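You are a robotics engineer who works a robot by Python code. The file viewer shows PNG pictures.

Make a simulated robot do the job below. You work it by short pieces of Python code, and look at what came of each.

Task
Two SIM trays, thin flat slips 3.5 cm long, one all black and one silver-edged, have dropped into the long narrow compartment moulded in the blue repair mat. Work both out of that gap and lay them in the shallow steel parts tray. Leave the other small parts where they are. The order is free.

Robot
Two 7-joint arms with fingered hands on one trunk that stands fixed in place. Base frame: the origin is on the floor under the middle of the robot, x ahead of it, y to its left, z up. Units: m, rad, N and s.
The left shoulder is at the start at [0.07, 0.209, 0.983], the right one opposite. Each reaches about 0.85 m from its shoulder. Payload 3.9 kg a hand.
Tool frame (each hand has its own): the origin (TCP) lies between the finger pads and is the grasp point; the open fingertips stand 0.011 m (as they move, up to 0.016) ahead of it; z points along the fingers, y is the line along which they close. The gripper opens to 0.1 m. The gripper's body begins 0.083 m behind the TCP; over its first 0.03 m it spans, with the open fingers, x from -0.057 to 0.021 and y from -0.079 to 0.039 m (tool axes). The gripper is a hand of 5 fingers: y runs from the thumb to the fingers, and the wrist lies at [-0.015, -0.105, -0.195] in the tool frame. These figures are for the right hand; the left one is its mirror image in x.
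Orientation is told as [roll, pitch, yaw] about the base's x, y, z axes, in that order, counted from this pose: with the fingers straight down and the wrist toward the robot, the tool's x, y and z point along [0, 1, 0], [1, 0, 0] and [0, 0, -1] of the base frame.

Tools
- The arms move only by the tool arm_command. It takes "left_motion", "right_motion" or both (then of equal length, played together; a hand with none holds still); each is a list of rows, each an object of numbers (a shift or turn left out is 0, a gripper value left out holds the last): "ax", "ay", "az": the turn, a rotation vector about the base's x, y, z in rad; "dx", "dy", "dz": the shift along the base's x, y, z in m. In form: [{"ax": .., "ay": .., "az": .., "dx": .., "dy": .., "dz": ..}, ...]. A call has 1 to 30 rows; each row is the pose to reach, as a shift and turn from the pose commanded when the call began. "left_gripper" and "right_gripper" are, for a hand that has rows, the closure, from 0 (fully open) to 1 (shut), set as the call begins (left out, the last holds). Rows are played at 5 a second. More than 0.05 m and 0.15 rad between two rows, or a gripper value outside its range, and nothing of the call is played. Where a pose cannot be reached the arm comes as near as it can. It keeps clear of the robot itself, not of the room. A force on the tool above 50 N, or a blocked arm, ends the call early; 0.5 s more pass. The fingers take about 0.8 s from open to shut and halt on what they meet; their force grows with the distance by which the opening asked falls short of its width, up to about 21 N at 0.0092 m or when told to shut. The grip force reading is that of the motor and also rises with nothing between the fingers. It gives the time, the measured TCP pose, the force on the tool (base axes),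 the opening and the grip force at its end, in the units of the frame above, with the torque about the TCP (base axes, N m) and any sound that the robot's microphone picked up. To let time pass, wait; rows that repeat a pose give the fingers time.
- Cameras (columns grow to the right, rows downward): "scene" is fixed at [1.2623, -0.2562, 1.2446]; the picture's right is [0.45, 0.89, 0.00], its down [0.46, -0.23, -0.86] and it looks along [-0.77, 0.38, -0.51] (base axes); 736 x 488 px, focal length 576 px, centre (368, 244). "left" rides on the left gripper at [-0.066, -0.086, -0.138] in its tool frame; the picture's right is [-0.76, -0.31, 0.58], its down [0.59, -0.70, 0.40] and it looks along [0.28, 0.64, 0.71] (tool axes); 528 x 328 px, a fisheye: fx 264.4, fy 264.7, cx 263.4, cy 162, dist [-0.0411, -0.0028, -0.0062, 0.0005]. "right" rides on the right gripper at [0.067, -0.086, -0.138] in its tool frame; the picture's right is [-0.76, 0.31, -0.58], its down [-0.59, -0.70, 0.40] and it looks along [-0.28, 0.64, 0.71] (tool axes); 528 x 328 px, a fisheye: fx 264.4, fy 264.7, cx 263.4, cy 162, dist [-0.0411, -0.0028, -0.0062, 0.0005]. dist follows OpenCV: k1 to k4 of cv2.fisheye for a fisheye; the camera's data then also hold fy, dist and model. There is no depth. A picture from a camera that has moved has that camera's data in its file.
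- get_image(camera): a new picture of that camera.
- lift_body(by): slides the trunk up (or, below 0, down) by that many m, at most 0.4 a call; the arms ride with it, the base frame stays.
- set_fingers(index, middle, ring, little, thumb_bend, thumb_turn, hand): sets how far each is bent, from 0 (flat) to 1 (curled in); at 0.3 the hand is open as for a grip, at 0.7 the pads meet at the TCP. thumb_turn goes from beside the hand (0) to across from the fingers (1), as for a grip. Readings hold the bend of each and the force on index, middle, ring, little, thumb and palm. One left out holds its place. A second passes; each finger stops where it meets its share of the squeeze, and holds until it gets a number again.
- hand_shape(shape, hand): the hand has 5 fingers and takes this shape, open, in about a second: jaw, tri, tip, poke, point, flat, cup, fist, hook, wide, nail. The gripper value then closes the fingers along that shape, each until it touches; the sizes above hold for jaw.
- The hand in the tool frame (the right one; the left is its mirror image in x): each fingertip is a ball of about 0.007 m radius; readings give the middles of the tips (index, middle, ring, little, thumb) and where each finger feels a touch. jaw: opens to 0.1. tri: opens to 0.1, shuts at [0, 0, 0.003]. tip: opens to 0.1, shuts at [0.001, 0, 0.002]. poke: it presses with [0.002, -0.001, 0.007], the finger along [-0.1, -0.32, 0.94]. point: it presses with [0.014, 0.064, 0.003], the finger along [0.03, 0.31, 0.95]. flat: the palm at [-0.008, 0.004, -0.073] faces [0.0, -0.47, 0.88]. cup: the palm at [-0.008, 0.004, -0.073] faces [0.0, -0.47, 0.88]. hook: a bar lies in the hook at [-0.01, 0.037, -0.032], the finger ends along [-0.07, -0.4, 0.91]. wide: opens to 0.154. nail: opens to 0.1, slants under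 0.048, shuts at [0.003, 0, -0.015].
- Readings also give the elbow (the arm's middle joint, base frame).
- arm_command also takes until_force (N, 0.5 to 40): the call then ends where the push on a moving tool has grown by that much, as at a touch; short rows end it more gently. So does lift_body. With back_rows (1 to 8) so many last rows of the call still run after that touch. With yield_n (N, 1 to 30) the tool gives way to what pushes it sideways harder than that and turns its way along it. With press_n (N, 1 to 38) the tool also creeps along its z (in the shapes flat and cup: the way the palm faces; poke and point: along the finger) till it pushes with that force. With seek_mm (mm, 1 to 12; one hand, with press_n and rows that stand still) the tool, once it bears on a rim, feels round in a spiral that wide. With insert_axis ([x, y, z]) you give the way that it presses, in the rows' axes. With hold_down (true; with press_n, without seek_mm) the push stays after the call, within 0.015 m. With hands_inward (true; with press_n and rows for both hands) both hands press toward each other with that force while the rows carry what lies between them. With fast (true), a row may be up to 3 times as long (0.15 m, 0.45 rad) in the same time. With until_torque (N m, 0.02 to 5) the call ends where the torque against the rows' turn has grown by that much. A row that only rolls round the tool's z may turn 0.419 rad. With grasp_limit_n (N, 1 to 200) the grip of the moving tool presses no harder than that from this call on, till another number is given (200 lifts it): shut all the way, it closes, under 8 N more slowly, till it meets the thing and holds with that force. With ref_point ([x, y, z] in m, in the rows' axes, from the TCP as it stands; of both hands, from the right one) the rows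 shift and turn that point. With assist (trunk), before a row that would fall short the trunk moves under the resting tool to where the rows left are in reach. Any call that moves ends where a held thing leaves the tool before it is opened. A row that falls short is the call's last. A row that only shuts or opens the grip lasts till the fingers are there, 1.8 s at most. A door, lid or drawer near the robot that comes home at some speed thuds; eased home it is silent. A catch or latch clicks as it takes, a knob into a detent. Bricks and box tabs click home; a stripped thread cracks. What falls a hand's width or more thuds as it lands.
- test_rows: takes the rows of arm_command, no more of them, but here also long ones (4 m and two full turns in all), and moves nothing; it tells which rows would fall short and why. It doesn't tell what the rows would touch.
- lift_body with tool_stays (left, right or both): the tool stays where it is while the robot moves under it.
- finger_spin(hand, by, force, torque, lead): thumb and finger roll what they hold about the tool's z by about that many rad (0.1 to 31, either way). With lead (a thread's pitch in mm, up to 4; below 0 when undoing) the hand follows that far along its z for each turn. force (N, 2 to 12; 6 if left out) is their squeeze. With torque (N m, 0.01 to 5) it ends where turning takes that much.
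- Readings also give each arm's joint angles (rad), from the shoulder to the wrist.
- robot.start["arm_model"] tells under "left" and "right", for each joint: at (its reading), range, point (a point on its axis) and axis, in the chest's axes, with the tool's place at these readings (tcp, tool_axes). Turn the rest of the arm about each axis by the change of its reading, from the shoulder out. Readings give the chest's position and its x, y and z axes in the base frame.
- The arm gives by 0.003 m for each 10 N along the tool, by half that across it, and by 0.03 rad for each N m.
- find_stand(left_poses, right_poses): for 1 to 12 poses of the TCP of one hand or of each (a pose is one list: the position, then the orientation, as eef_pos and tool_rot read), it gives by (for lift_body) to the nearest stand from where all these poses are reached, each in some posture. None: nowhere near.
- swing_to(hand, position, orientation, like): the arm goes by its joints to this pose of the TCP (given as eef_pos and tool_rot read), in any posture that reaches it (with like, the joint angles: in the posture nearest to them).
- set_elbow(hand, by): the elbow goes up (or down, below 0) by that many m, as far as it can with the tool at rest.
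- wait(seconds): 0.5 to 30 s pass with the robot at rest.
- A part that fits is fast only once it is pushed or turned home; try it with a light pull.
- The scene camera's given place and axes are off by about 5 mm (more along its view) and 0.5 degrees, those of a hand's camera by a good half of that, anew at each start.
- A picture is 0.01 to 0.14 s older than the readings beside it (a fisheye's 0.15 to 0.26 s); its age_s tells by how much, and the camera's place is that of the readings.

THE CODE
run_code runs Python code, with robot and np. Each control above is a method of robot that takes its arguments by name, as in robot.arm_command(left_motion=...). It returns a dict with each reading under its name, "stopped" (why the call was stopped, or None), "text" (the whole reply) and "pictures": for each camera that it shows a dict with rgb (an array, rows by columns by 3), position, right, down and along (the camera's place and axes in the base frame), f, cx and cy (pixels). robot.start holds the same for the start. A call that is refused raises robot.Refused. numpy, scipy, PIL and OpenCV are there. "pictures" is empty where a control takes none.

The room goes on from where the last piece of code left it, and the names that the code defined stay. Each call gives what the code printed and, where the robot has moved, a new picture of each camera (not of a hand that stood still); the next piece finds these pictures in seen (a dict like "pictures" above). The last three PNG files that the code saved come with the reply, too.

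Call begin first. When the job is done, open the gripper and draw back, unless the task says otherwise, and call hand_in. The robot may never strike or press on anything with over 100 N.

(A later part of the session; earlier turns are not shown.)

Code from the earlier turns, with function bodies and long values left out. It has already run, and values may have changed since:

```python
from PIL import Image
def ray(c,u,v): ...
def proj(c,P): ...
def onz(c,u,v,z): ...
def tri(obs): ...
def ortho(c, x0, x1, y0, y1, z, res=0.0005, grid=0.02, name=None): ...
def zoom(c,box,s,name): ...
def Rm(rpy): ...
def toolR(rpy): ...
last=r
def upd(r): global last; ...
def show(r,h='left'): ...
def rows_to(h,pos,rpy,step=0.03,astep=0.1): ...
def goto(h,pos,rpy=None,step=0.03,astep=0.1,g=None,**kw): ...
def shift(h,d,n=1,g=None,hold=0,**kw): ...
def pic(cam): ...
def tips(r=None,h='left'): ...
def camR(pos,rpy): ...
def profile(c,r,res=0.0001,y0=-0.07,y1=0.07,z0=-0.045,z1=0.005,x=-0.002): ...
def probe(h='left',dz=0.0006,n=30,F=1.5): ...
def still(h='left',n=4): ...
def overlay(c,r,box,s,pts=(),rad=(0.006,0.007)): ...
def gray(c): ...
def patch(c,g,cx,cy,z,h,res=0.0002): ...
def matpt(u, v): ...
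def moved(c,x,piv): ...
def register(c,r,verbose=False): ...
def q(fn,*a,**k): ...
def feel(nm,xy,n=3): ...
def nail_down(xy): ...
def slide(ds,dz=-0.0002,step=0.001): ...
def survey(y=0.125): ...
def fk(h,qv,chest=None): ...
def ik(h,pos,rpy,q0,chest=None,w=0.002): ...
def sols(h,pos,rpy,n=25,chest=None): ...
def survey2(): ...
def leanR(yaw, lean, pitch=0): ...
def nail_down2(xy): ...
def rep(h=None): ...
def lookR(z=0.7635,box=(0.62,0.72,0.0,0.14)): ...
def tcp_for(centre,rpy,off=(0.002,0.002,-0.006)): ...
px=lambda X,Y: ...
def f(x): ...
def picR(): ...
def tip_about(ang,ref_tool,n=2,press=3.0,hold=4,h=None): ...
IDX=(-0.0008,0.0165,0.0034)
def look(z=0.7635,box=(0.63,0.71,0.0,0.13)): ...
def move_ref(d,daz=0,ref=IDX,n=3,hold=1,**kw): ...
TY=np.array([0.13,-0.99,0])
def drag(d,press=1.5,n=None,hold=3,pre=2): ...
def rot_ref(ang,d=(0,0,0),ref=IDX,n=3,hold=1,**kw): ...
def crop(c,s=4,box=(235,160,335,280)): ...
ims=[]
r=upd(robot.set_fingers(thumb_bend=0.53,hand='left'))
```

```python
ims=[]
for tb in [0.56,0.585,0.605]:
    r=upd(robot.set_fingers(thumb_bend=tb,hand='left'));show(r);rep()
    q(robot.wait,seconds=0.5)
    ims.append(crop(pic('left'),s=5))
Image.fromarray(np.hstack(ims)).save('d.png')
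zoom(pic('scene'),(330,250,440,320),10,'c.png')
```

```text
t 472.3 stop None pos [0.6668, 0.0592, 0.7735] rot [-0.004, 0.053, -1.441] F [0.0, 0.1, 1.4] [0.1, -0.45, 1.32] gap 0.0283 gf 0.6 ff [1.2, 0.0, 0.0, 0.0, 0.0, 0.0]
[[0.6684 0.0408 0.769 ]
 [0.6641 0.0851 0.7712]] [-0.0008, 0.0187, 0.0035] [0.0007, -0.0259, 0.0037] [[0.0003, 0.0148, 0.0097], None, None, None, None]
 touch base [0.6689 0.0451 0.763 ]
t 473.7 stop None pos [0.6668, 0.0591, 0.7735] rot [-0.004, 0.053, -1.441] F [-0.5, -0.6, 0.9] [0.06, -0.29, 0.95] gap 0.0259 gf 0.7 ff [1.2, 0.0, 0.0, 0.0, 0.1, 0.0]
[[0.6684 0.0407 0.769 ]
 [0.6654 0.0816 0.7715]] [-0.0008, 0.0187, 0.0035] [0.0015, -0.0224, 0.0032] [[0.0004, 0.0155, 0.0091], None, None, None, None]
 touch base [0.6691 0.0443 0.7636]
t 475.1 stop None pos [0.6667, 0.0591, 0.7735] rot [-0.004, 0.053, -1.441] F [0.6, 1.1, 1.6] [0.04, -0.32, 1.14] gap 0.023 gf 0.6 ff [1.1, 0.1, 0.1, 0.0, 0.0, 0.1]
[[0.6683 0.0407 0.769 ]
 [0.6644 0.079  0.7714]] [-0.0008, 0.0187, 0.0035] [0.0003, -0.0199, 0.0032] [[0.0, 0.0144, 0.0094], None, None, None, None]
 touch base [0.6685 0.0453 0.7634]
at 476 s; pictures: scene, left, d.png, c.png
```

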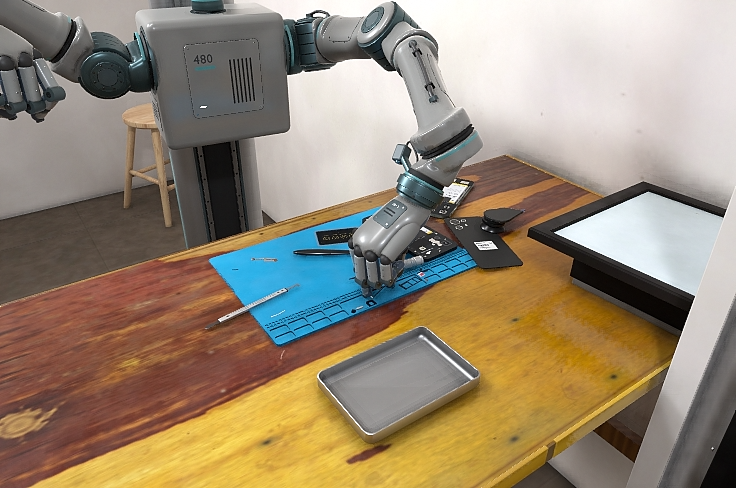

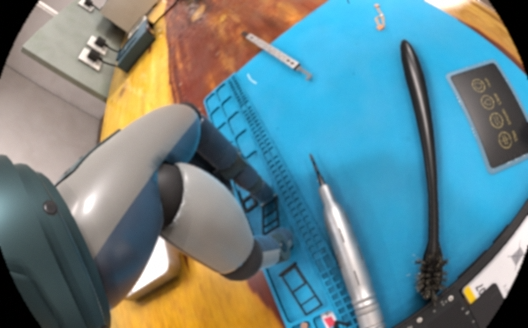

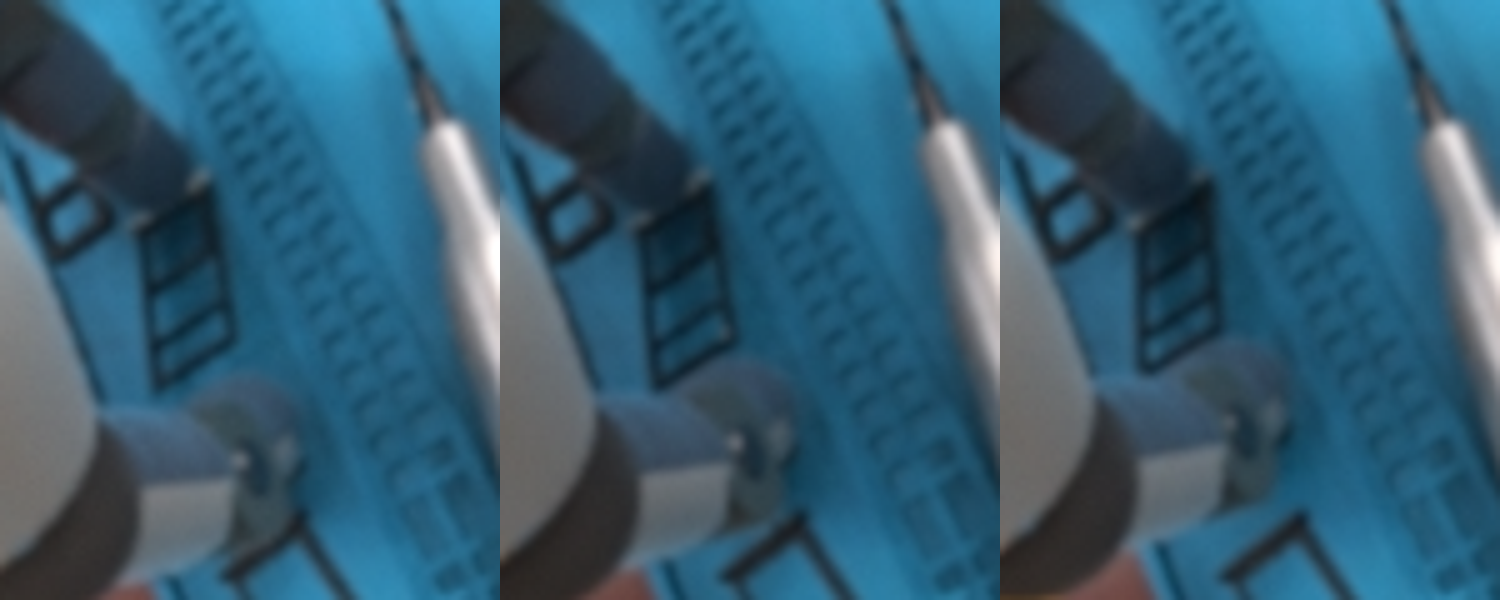

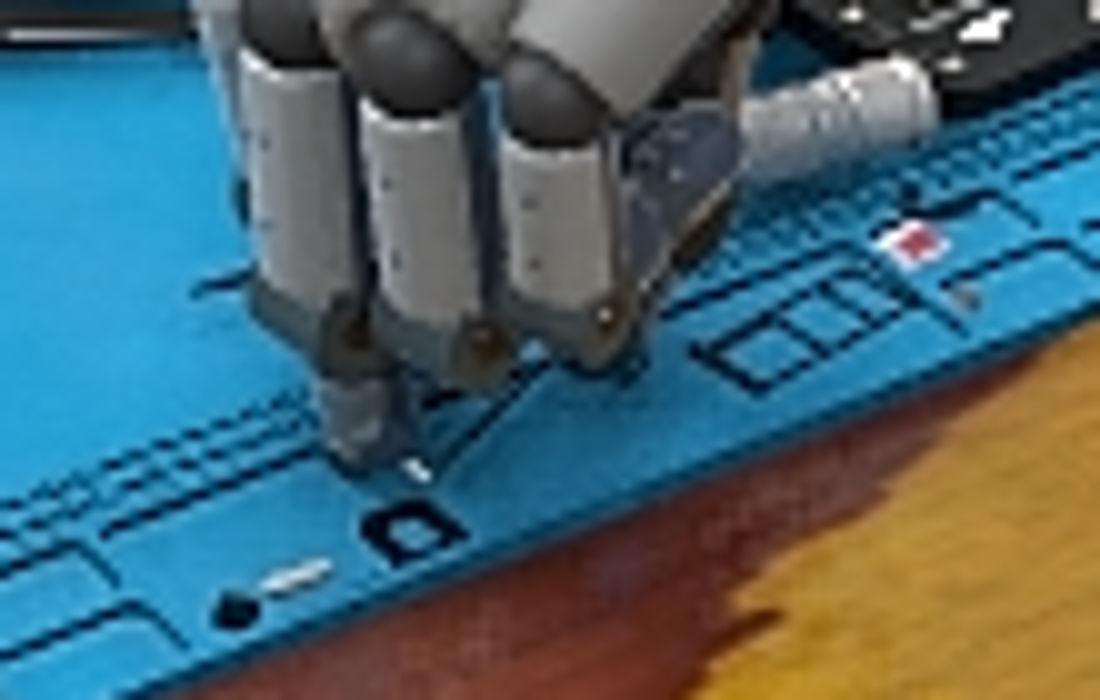

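```python
def tsteps(tbs,box=(235,160,335,280)):
    ims=[]
    for tb in tbs:
        r=upd(robot.set_fingers(thumb_bend=tb,hand='left'));show(r);rep()
        q(robot.wait,seconds=0.5)
        ims.append(crop(pic('left'),s=5,box=box))
    Image.fromarray(np.hstack(ims)).save('d.png')
    zoom(pic('scene'),(330,250,440,320),10,'c.png')
tsteps([0.625,0.645,0.665])
```

```text
t 476.5 stop None pos [0.6667, 0.0591, 0.7735] rot [-0.004, 0.053, -1.441] F [0.6, 0.9, 1.0] [-0.04, -0.26, 1.29] gap 0.0213 gf 1.3 ff [1.2, 0.1, 0.1, 0.1, 0.0, 0.1]
[[0.6683 0.0407 0.769 ]
 [0.664  0.0773 0.7709]] [-0.0008, 0.0187, 0.0035] [-0.0003, -0.0182, 0.0036] [[-0.0004, 0.0153, 0.009], None, None, None, None]
 touch base [0.6682 0.0444 0.7637]
t 477.9 stop None pos [0.6667, 0.0591, 0.7735] rot [-0.004, 0.053, -1.441] F [-0.3, -1.3, 0.7] [0.19, -0.45, 1.31] gap 0.0184 gf 0.6 ff [1.3, 0.0, 0.0, 0.0, 0.1, 0.0]
[[0.6683 0.0407 0.769 ]
 [0.6648 0.0757 0.7714]] [-0.0008, 0.0187, 0.0035] [0.0003, -0.0166, 0.003] [[-0.0003, 0.0152, 0.0078], None, None, None, None]
 touch base [0.6683 0.0444 0.7649]
t 479.3 stop None pos [0.6667, 0.059, 0.7735] rot [-0.004, 0.053, -1.441] F [-0.7, -1.5, 1.6] [-0.08, -0.57, 1.52] gap 0.0159 gf 0.8 ff [1.3, 0.0, 0.0, 0.0, 0.0, 0.0]
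[[0.6683 0.0406 0.769 ]
 [0.6653 0.0707 0.7714]] [-0.0008, 0.0187, 0.0035] [0.0001, -0.0117, 0.0027] [[-0.0001, 0.0152, 0.0077], None, None, None, None]
 touch base [0.6685 0.0443 0.765 ]
at 480 s; pictures: scene, left, d.png, c.png
```

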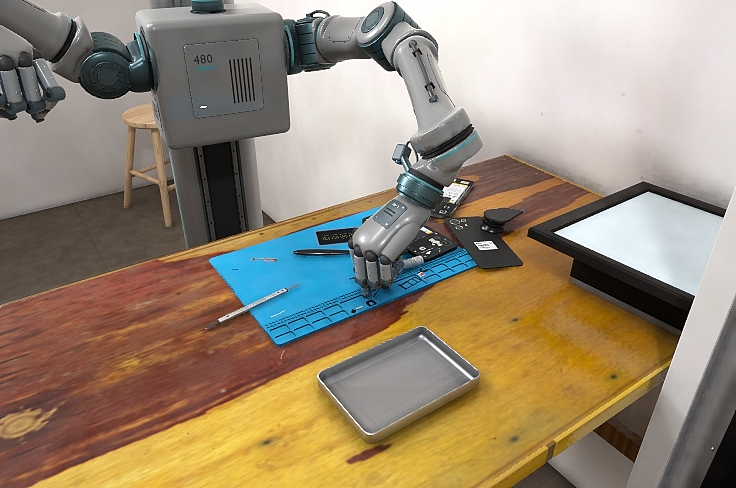

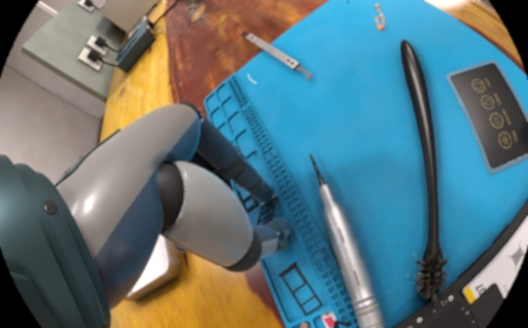

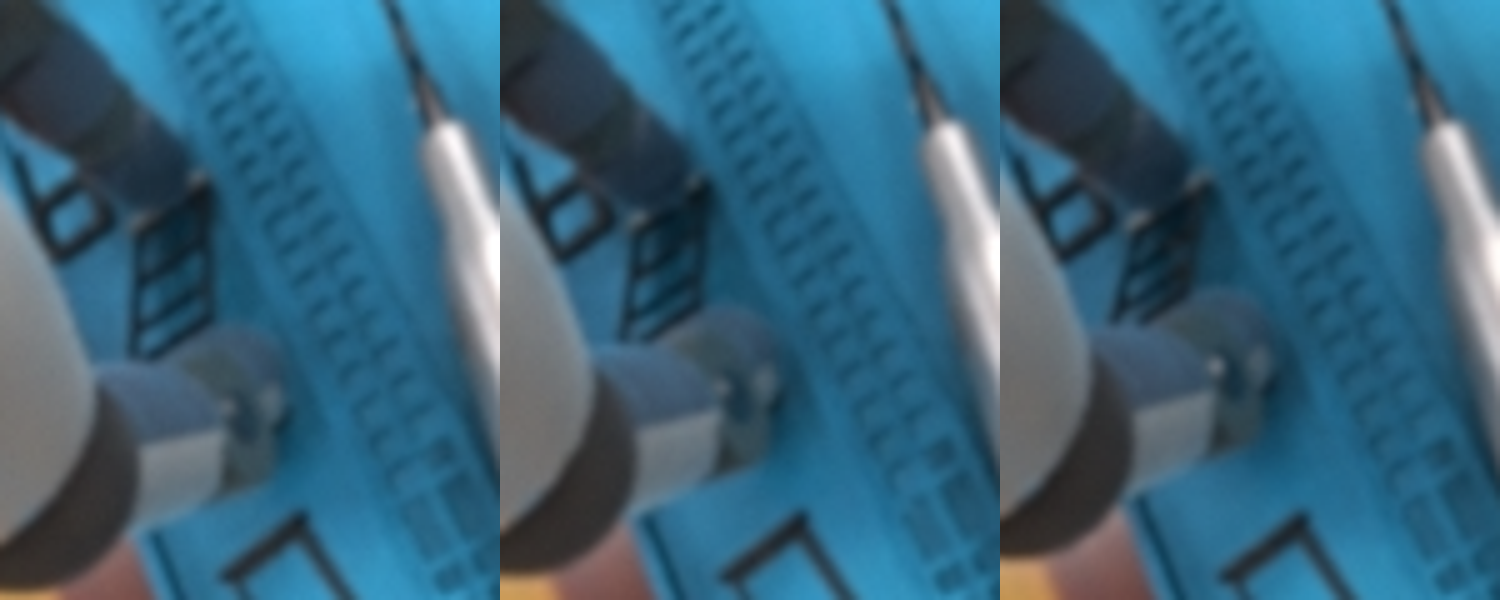

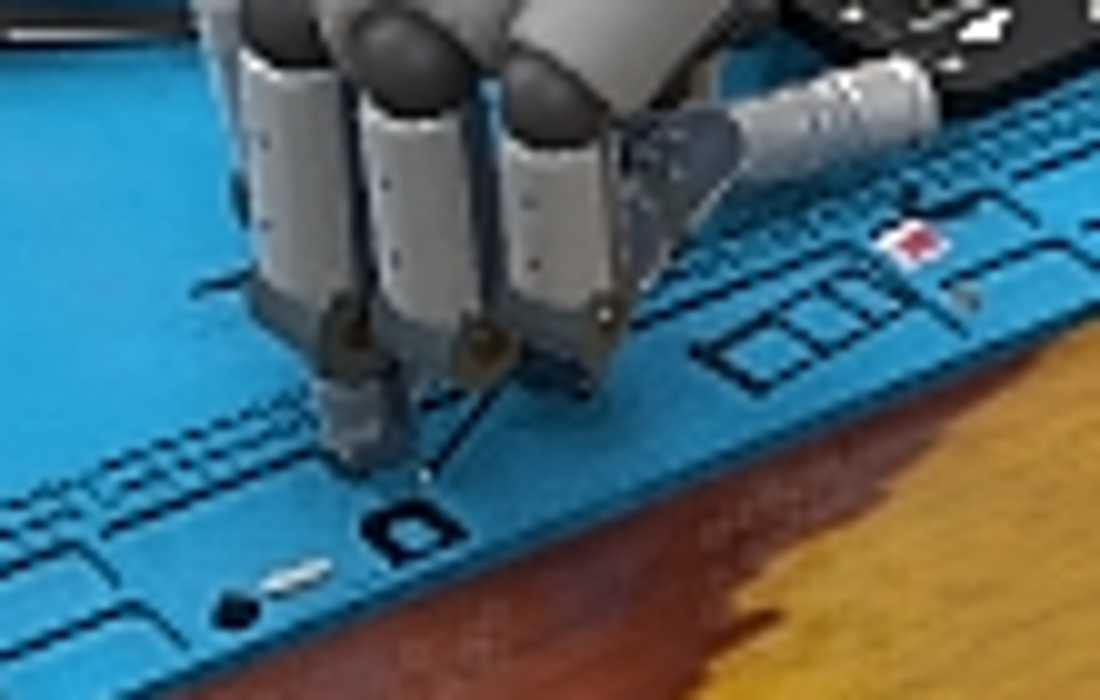

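```python
tsteps([0.683,0.70])
print({k:v for k,v in last.items() if k.startswith('left') and k not in('left_fingertips',)})
```

```text
t 480.7 stop None pos [0.6667, 0.059, 0.7735] rot [-0.004, 0.053, -1.441] F [-0.2, -0.8, 0.8] [-0.22, -0.67, 1.44] gap 0.0135 gf 0.7 ff [1.5, 0.0, 0.1, 0.0, 0.0, 0.0]
[[0.6683 0.0406 0.769 ]
 [0.6652 0.0682 0.7707]] [-0.0008, 0.0187, 0.0035] [-0.0003, -0.0092, 0.0033] [[0.0004, 0.0153, 0.0081], None, None, None, None]
 touch base [0.669  0.0443 0.7646]
t 482.3 stop None pos [0.6667, 0.059, 0.7735] rot [-0.004, 0.053, -1.441] F [0.6, -1.6, 0.0] [0.24, -0.24, 1.26] gap 0.0121 gf 0.9 ff [1.5, 0.0, 0.0, 0.0, 0.1, 0.0]
[[0.6683 0.0406 0.769 ]
 [0.6662 0.0677 0.7713]] [-0.0008, 0.0187, 0.0035] [0.0006, -0.0086, 0.0027] [[-0.0002, 0.0149, 0.008], None, None, None, None]
 touch base [0.6683 0.0446 0.7647]
{'left_eef_pos': [0.6667, 0.059, 0.7735], 'left_tool_rot': [-0.004, 0.053, -1.441], 'left_contact_force': [0.6, -1.6, 0.0], 'left_mean force': [0.24, -0.24, 1.26], 'left_moment': [-0.02, 0.0, 0.0], 'left_finger_gap': 0.0121, 'left_grip_force': 0.9, 'left_shape': 'fingers', 'left_bend': [0.59, 0.91, 0.94, 0.96, 0.69, 1.0], 'left_finger forces': [1.5, 0.0, 0.0, 0.0, 0.1, 0.0], 'left_touch': [[-0.0002, 0.0149, 0.008], None, None, None, None], 'left_joint angles': [1.869, 0.18, 0.719, 0.75, 0.197, -1.302, -0.967], 'left_elbow': [0.3532, 0.2385, 1.038]}
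at 483 s; pictures: scene, left, d.png, c.png
```

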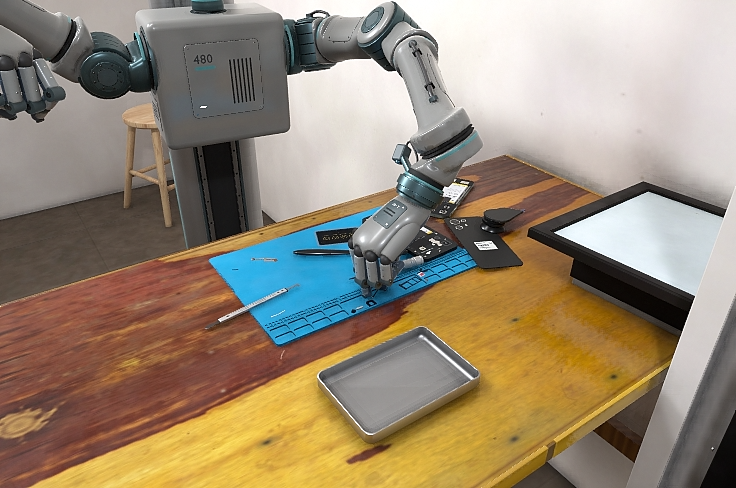

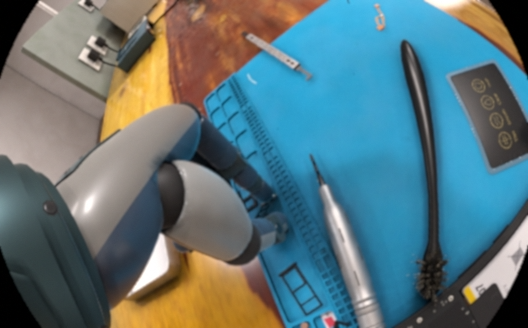

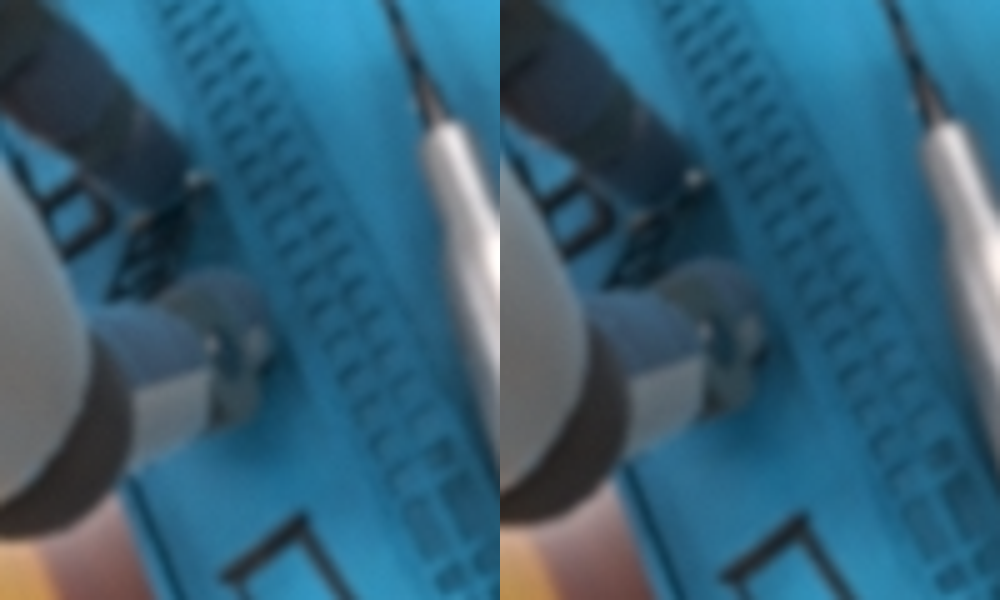

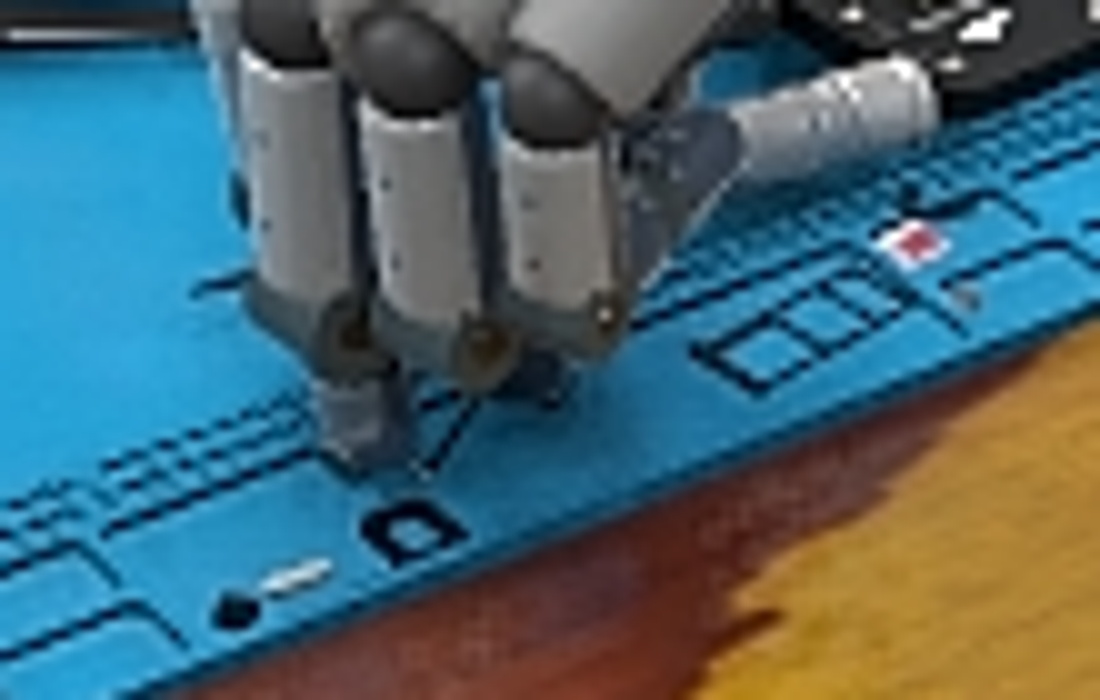

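```python
def isteps(ibs,box=(235,160,335,280)):
    ims=[]
    for ib in ibs:
        r=upd(robot.set_fingers(index=ib,hand='left'));show(r);rep();print(r['left_bend'])
        q(robot.wait,seconds=0.5)
        ims.append(crop(pic('left'),s=5,box=box))
    Image.fromarray(np.hstack(ims)).save('d.png')
    zoom(pic('scene'),(330,250,440,320),10,'c.png')
isteps([0.605,0.62])
```

```text
t 484.1 stop None pos [0.6669, 0.0593, 0.7738] rot [-0.003, 0.054, -1.442] F [-0.7, 0.9, 0.8] [0.45, -0.03, 0.95] gap 0.0139 gf 0.3 ff [0.4, 0.0, 0.1, 0.1, 0.0, 0.0]
[[0.6673 0.039  0.7686]
 [0.6647 0.0685 0.7711]] [-0.0022, 0.0204, 0.0041] [-0.001, -0.0092, 0.0032] [[-0.0051, 0.0234, 0.0111], None, None, None, None]
 touch base [0.6647 0.0361 0.7615]
[0.59, 0.91, 0.94, 0.96, 0.69, 1.0]
t 485.7 stop None pos [0.6674, 0.0581, 0.7743] rot [-0.004, 0.053, -1.44] F [1.8, 0.3, 0.6] [0.13, -0.08, 0.47] gap 0.0139 gf 1.0 ff [1.9, 0.0, 0.0, 0.0, 0.0, 0.1]
[[0.6656 0.0381 0.7696]
 [0.665  0.0673 0.7715]] [-0.0044, 0.0198, 0.0037] [-0.0012, -0.0093, 0.0033] [[-0.0079, 0.0245, 0.0088], None, None, None, None]
 touch base [0.6627 0.0333 0.7642]
[0.6, 0.91, 0.94, 0.96, 0.7, 1.0]
at 487 s; pictures: scene, d.png, c.png
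```

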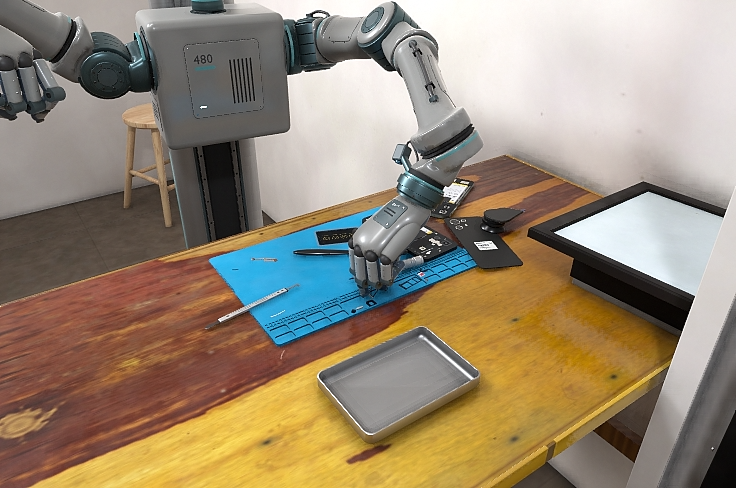

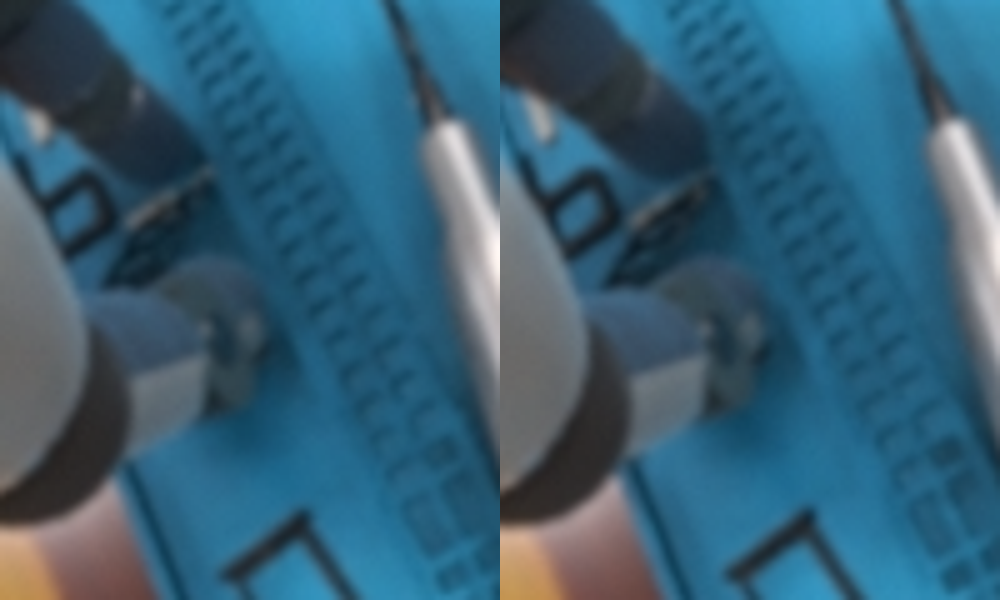

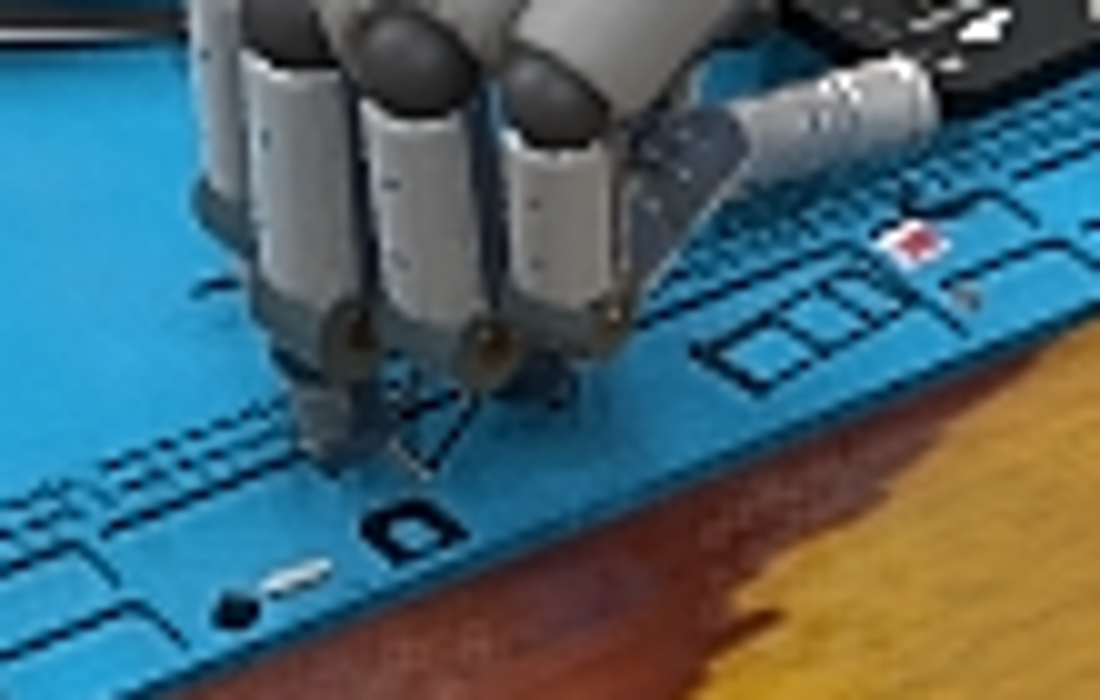

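```python
def rr(r,t=''):
    print(t,r['time'] if 'time' in r else '',r['right_shape'],r['right_bend'],r['right_fingertips'][0],r['right_fingertips'][4],r['right_finger_gap'])
keep=last
r=robot.hand_shape(shape='tip',hand='right');rr(r,'tip')
r=robot.arm_command(right_motion=[{}],right_gripper=0.8);rr(r,'g.8')
r=robot.set_fingers(thumb_bend=0.7,hand='right');rr(r,'th')
r=robot.set_fingers(index=0.62,hand='right');rr(r,'ix')
for ib in [0.65,0.68,0.70,0.72]:
    r=robot.set_fingers(index=ib,hand='right');rr(r,'ix%.2f'%ib)
r=robot.set_fingers(index=0.62,hand='right');rr(r,'ix')
r=robot.arm_command(right_motion=[{}],right_gripper=0.9);rr(r,'g.9')
upd(r);show(r);rep()
```

```text
tip 489.3 tip [0.33, 0.91, 0.94, 0.96, 0.31, 1.0] [0.001, 0.0537, -0.0017] [0.0006, -0.055, 0.0034] 0.0985
g.8 491.9 tip [0.63, 0.91, 0.94, 0.95, 0.63, 1.0] [0.0008, 0.0159, 0.0027] [0.0001, -0.0185, 0.0026] 0.0233
th 493.1 fingers [0.62, 0.91, 0.94, 0.96, 0.68, 1.0] [0.0015, 0.0177, 0.0028] [0.0013, -0.0092, 0.0025] 0.0111
ix 494.1 fingers [0.65, 0.91, 0.94, 0.96, 0.69, 1.0] [0.0032, 0.015, 0.0032] [0.0009, -0.0081, 0.002] 0.0087
ix0.65 495.4 fingers [0.66, 0.91, 0.94, 0.96, 0.68, 1.0] [0.0052, 0.0133, 0.0026] [0.0009, -0.0081, 0.002] 0.0065
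ix0.68 496.3 fingers [0.68, 0.91, 0.94, 0.96, 0.7, 1.0] [0.0066, 0.0101, 0.003] [0.0007, -0.0089, 0.0034] 0.0048
ix0.70 497.5 fingers [0.7, 0.91, 0.94, 0.96, 0.69, 1.0] [0.0061, 0.0065, 0.0023] [0.0003, -0.0088, 0.0034] 0.001
ix0.72 498.4 fingers [0.7, 0.91, 0.94, 0.96, 0.69, 1.0] [0.0057, 0.0061, 0.0023] [0.0003, -0.0088, 0.0034] 0.0011
ix 499.7 fingers [0.68, 0.91, 0.94, 0.96, 0.69, 1.0] [0.0063, 0.0106, 0.0029] [0.0003, -0.0088, 0.0034] 0.0051
g.9 500.1 tip [0.66, 0.91, 0.94, 0.96, 0.67, 1.0] [0.0016, 0.0121, 0.0027] [-0.0004, -0.0119, 0.0023] 0.0089
t 500.1 stop None pos [0.6672, 0.0581, 0.7743] rot [-0.004, 0.053, -1.44] F [1.3, -0.3, 0.1] [1.25, -0.53, 0.54] gap 0.0137 gf 0.9 ff [1.8, 0.0, 0.0, 0.0, 0.1, 0.0]
[[0.6654 0.0381 0.7696]
 [0.6648 0.0673 0.7715]] [-0.0044, 0.0198, 0.0037] [-0.0012, -0.0093, 0.0033] [[-0.0084, 0.0228, 0.0093], None, None, None, None]
 touch base [0.6617 0.0349 0.7638]
at 500 s; pictures: scene, right
```

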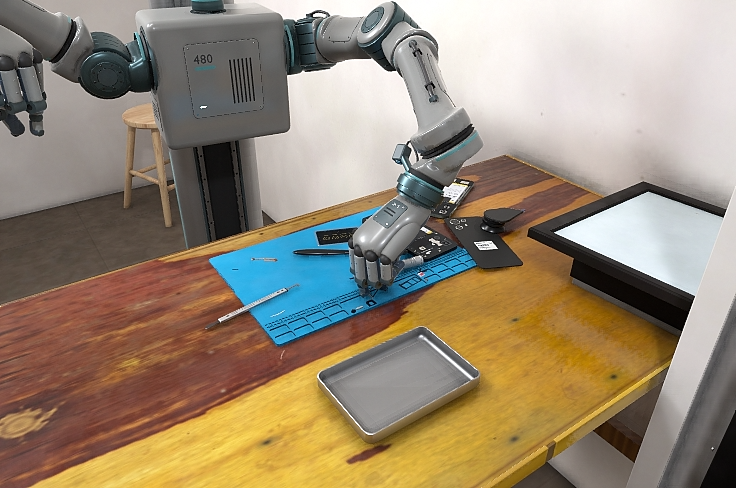

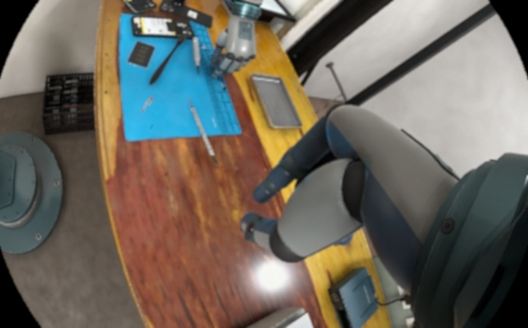

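```python
r=upd(robot.arm_command(left_motion=[{}]*3,left_gripper=0.9,grasp_limit_n=4));show(r);rep();print(r['left_bend'],r['left_shape'])
q(robot.wait,seconds=0.5)
c=look()
```

```text
t 504.8 stop None pos [0.667, 0.0582, 0.7741] rot [-0.002, 0.055, -1.443] F [-0.9, -0.1, 0.7] [0.19, -0.16, 0.14] gap 0.0183 gf 4.0 ff [0.0, 0.1, 0.0, 0.0, 0.0, 0.1]
[[0.6676 0.0484 0.7713]
 [0.6653 0.0665 0.7733]] [-0.0006, 0.0099, 0.0023] [-0.0006, -0.0084, 0.0013] None
[0.69, 0.94, 0.97, 0.99, 0.66, 1.0] tip
at 505 s; pictures: scene, left, a.png, b.png, c.png
```

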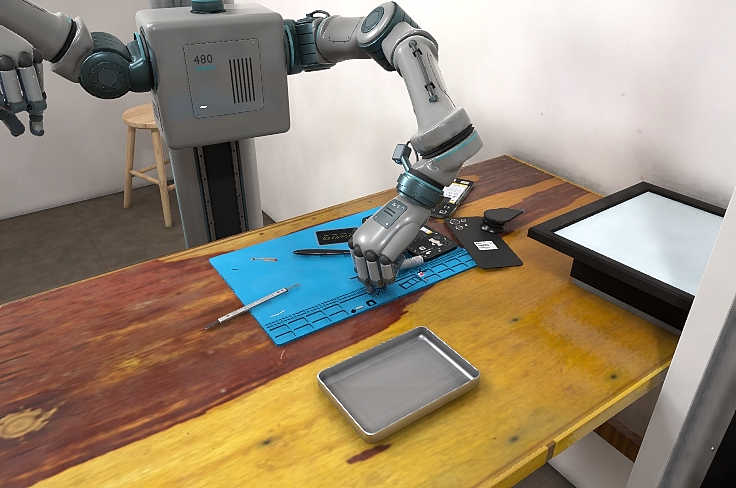

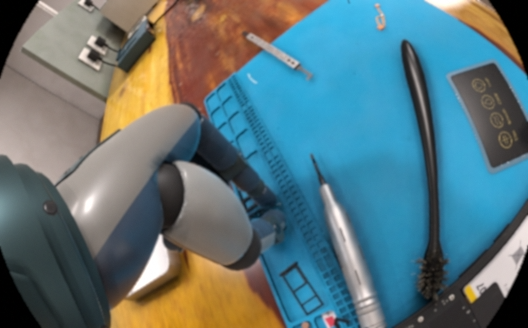

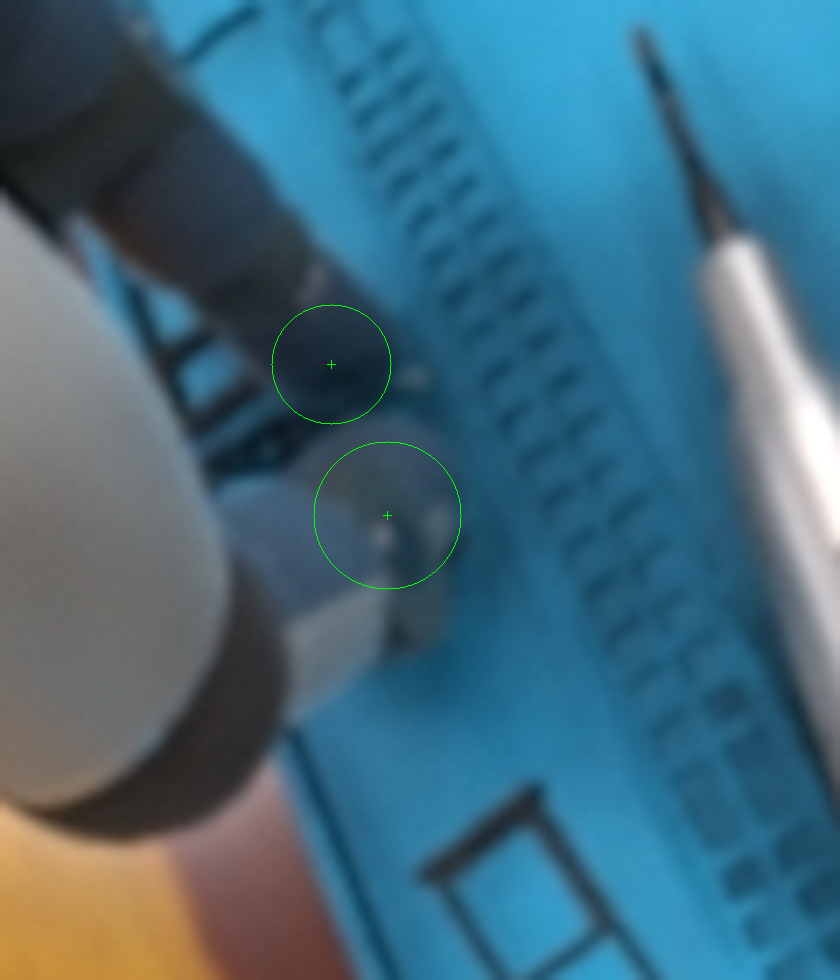

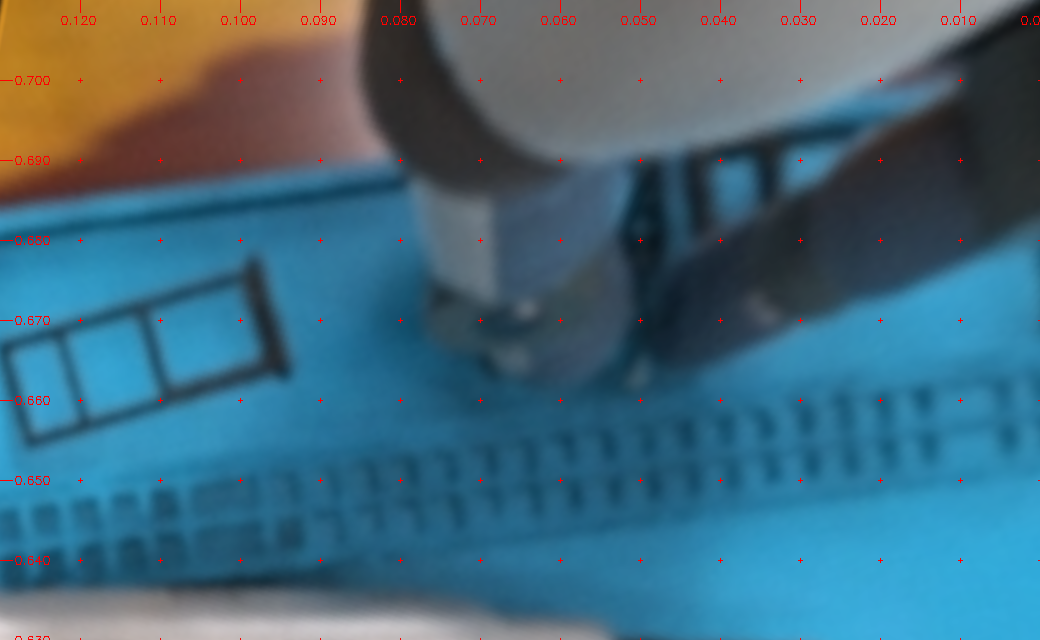

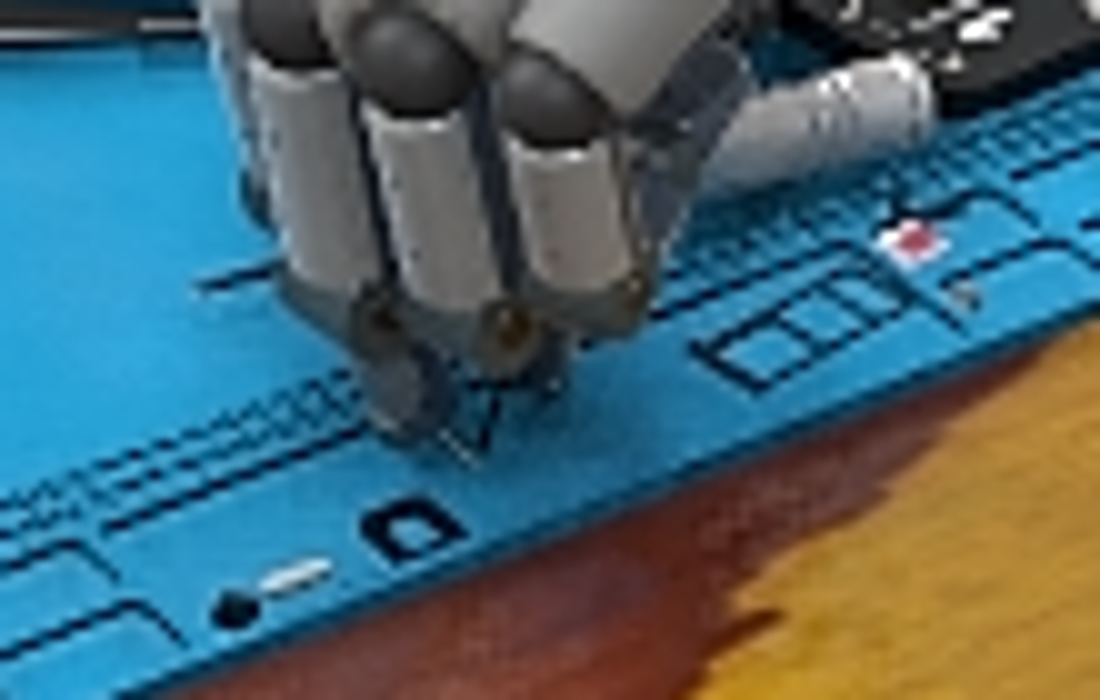

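```python
r=upd(robot.arm_command(left_motion=[{}]*5,left_gripper=1.0,grasp_limit_n=4));show(r);rep();print(r['left_bend'],r['left_shape'])
q(robot.wait,seconds=0.5)
c=look()
```

```text
t 506.2 stop stopped in row 2 (left hand): the held thing left the tool; the commanded pose is now the measured one pos [0.667, 0.0582, 0.7742] rot [-0.002, 0.055, -1.443] F [-0.4, 0.1, 0.9] [0.11, 0.01, 0.16] gap 0.0154 gf 4.3 ff [0.1, 0.0, 0.0, 0.1, 0.1, 0.1]
[[0.6686 0.0435 0.7703]
 [0.6653 0.0652 0.7716]] [-0.0003, 0.015, 0.0031] [-0.0008, -0.007, 0.003] None
[0.64, 0.92, 0.94, 0.96, 0.72, 1.0] tip
at 508 s; pictures: scene, left, a.png, b.png, c.png
```

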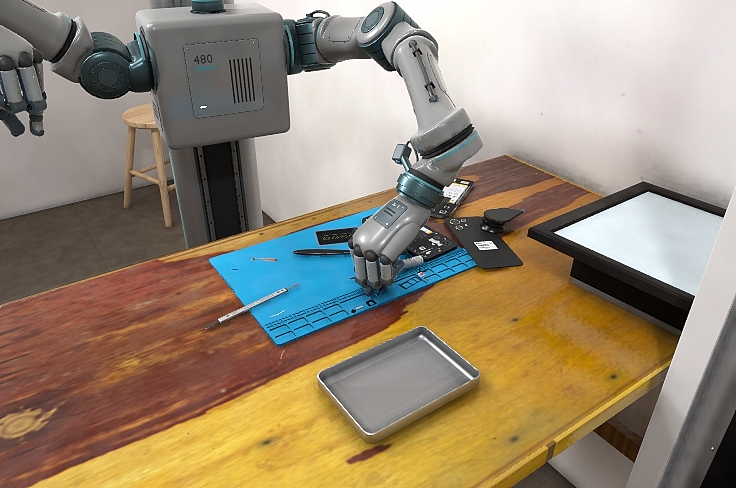

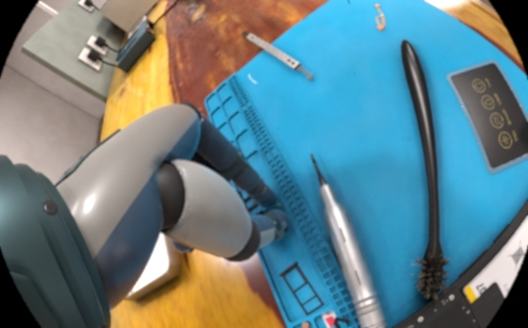

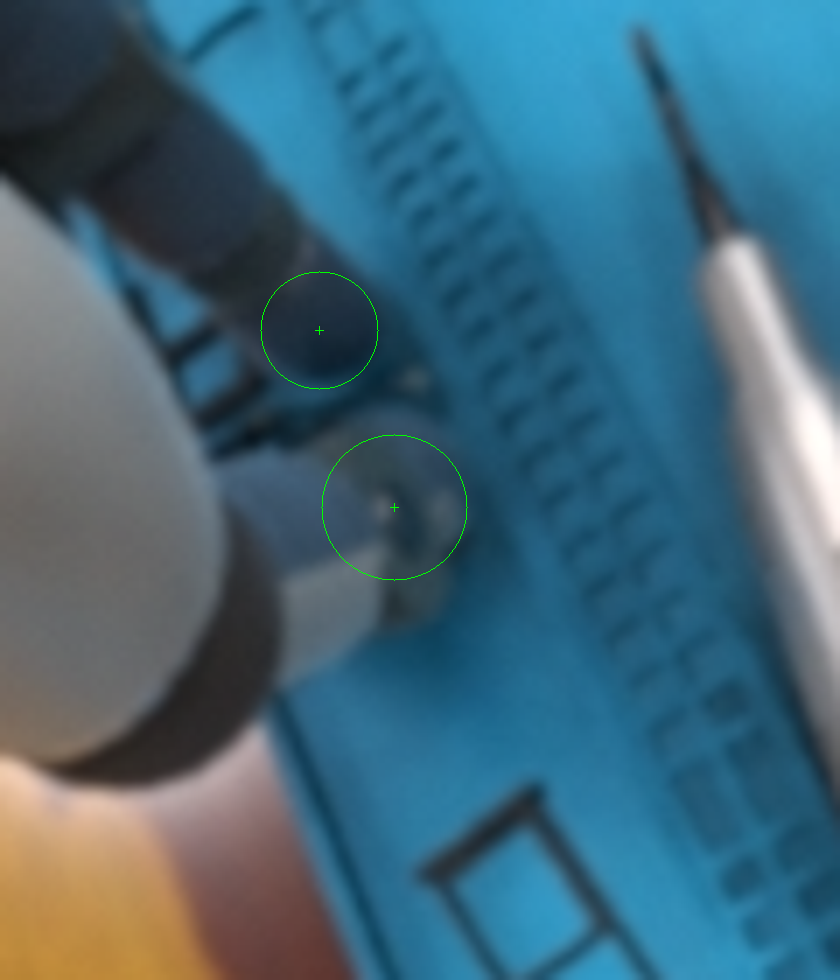

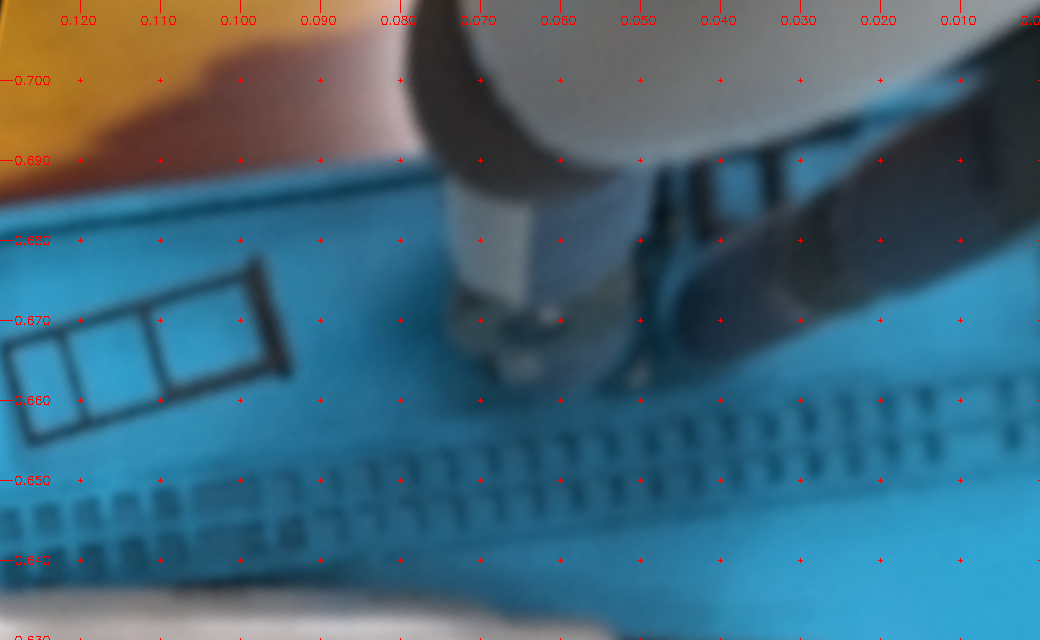

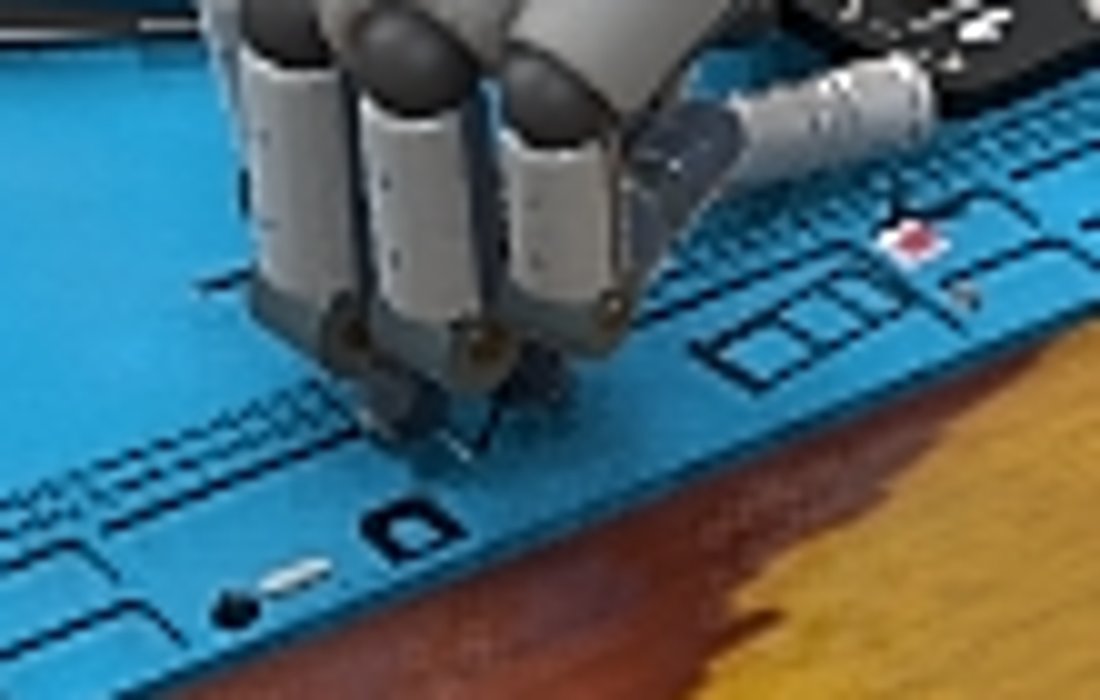

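```python
for i in range(3):
    r=upd(robot.wait(seconds=0.5));show(r);rep();print(r['left_bend'],r['left_shape'])
```

```text
t 511.4 stop None pos [0.6669, 0.0581, 0.7744] rot [-0.002, 0.055, -1.443] F [-0.5, -0.8, -0.4] [0.01, 0.02, 0.62] gap 0.0089 gf 0.0 ff [0.0, 0.0, 0.0, 0.0, 0.6, 0.1]
[[0.6691 0.0428 0.7703]
 [0.6659 0.0673 0.7707]] [0.0002, 0.0157, 0.0032] [0.0002, -0.009, 0.0042] [None, None, None, None, [-0.0041, -0.0108, 0.0136]]
 touch base [0.6613 0.069  0.7614]
[0.62, 0.91, 0.93, 0.96, 0.72, 1.0] tip
t 512.0 stop None pos [0.6669, 0.0581, 0.7744] rot [-0.002, 0.055, -1.443] F [0.5, -1.2, 0.6] [-0.47, -0.41, 0.8] gap 0.0089 gf 0.1 ff [0.0, 0.0, 0.1, 0.0, 0.6, 0.1]
[[0.6677 0.0429 0.7706]
 [0.6659 0.0673 0.7707]] [-0.0011, 0.0154, 0.003] [0.0002, -0.009, 0.0042] [None, None, None, None, [-0.0039, -0.0109, 0.0133]]
 touch base [0.6615 0.0691 0.7617]
[0.63, 0.91, 0.93, 0.96, 0.71, 1.0] tip
t 512.6 stop None pos [0.6669, 0.0581, 0.7744] rot [-0.002, 0.055, -1.443] F [0.5, -1.2, 1.0] [-0.3, -0.16, 1.15] gap 0.0129 gf 0.0 ff [0.1, 0.0, 0.0, 0.0, 0.6, 0.0]
[[0.6672 0.0466 0.7705]
 [0.6659 0.0673 0.7707]] [-0.0012, 0.0116, 0.0033] [0.0002, -0.009, 0.0042] [None, None, None, None, [-0.0038, -0.011, 0.0125]]
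 touch base [0.6616 0.0692 0.7625]
[0.67, 0.91, 0.93, 0.96, 0.71, 1.0] tip
at 513 s; pictures: scene, left
```

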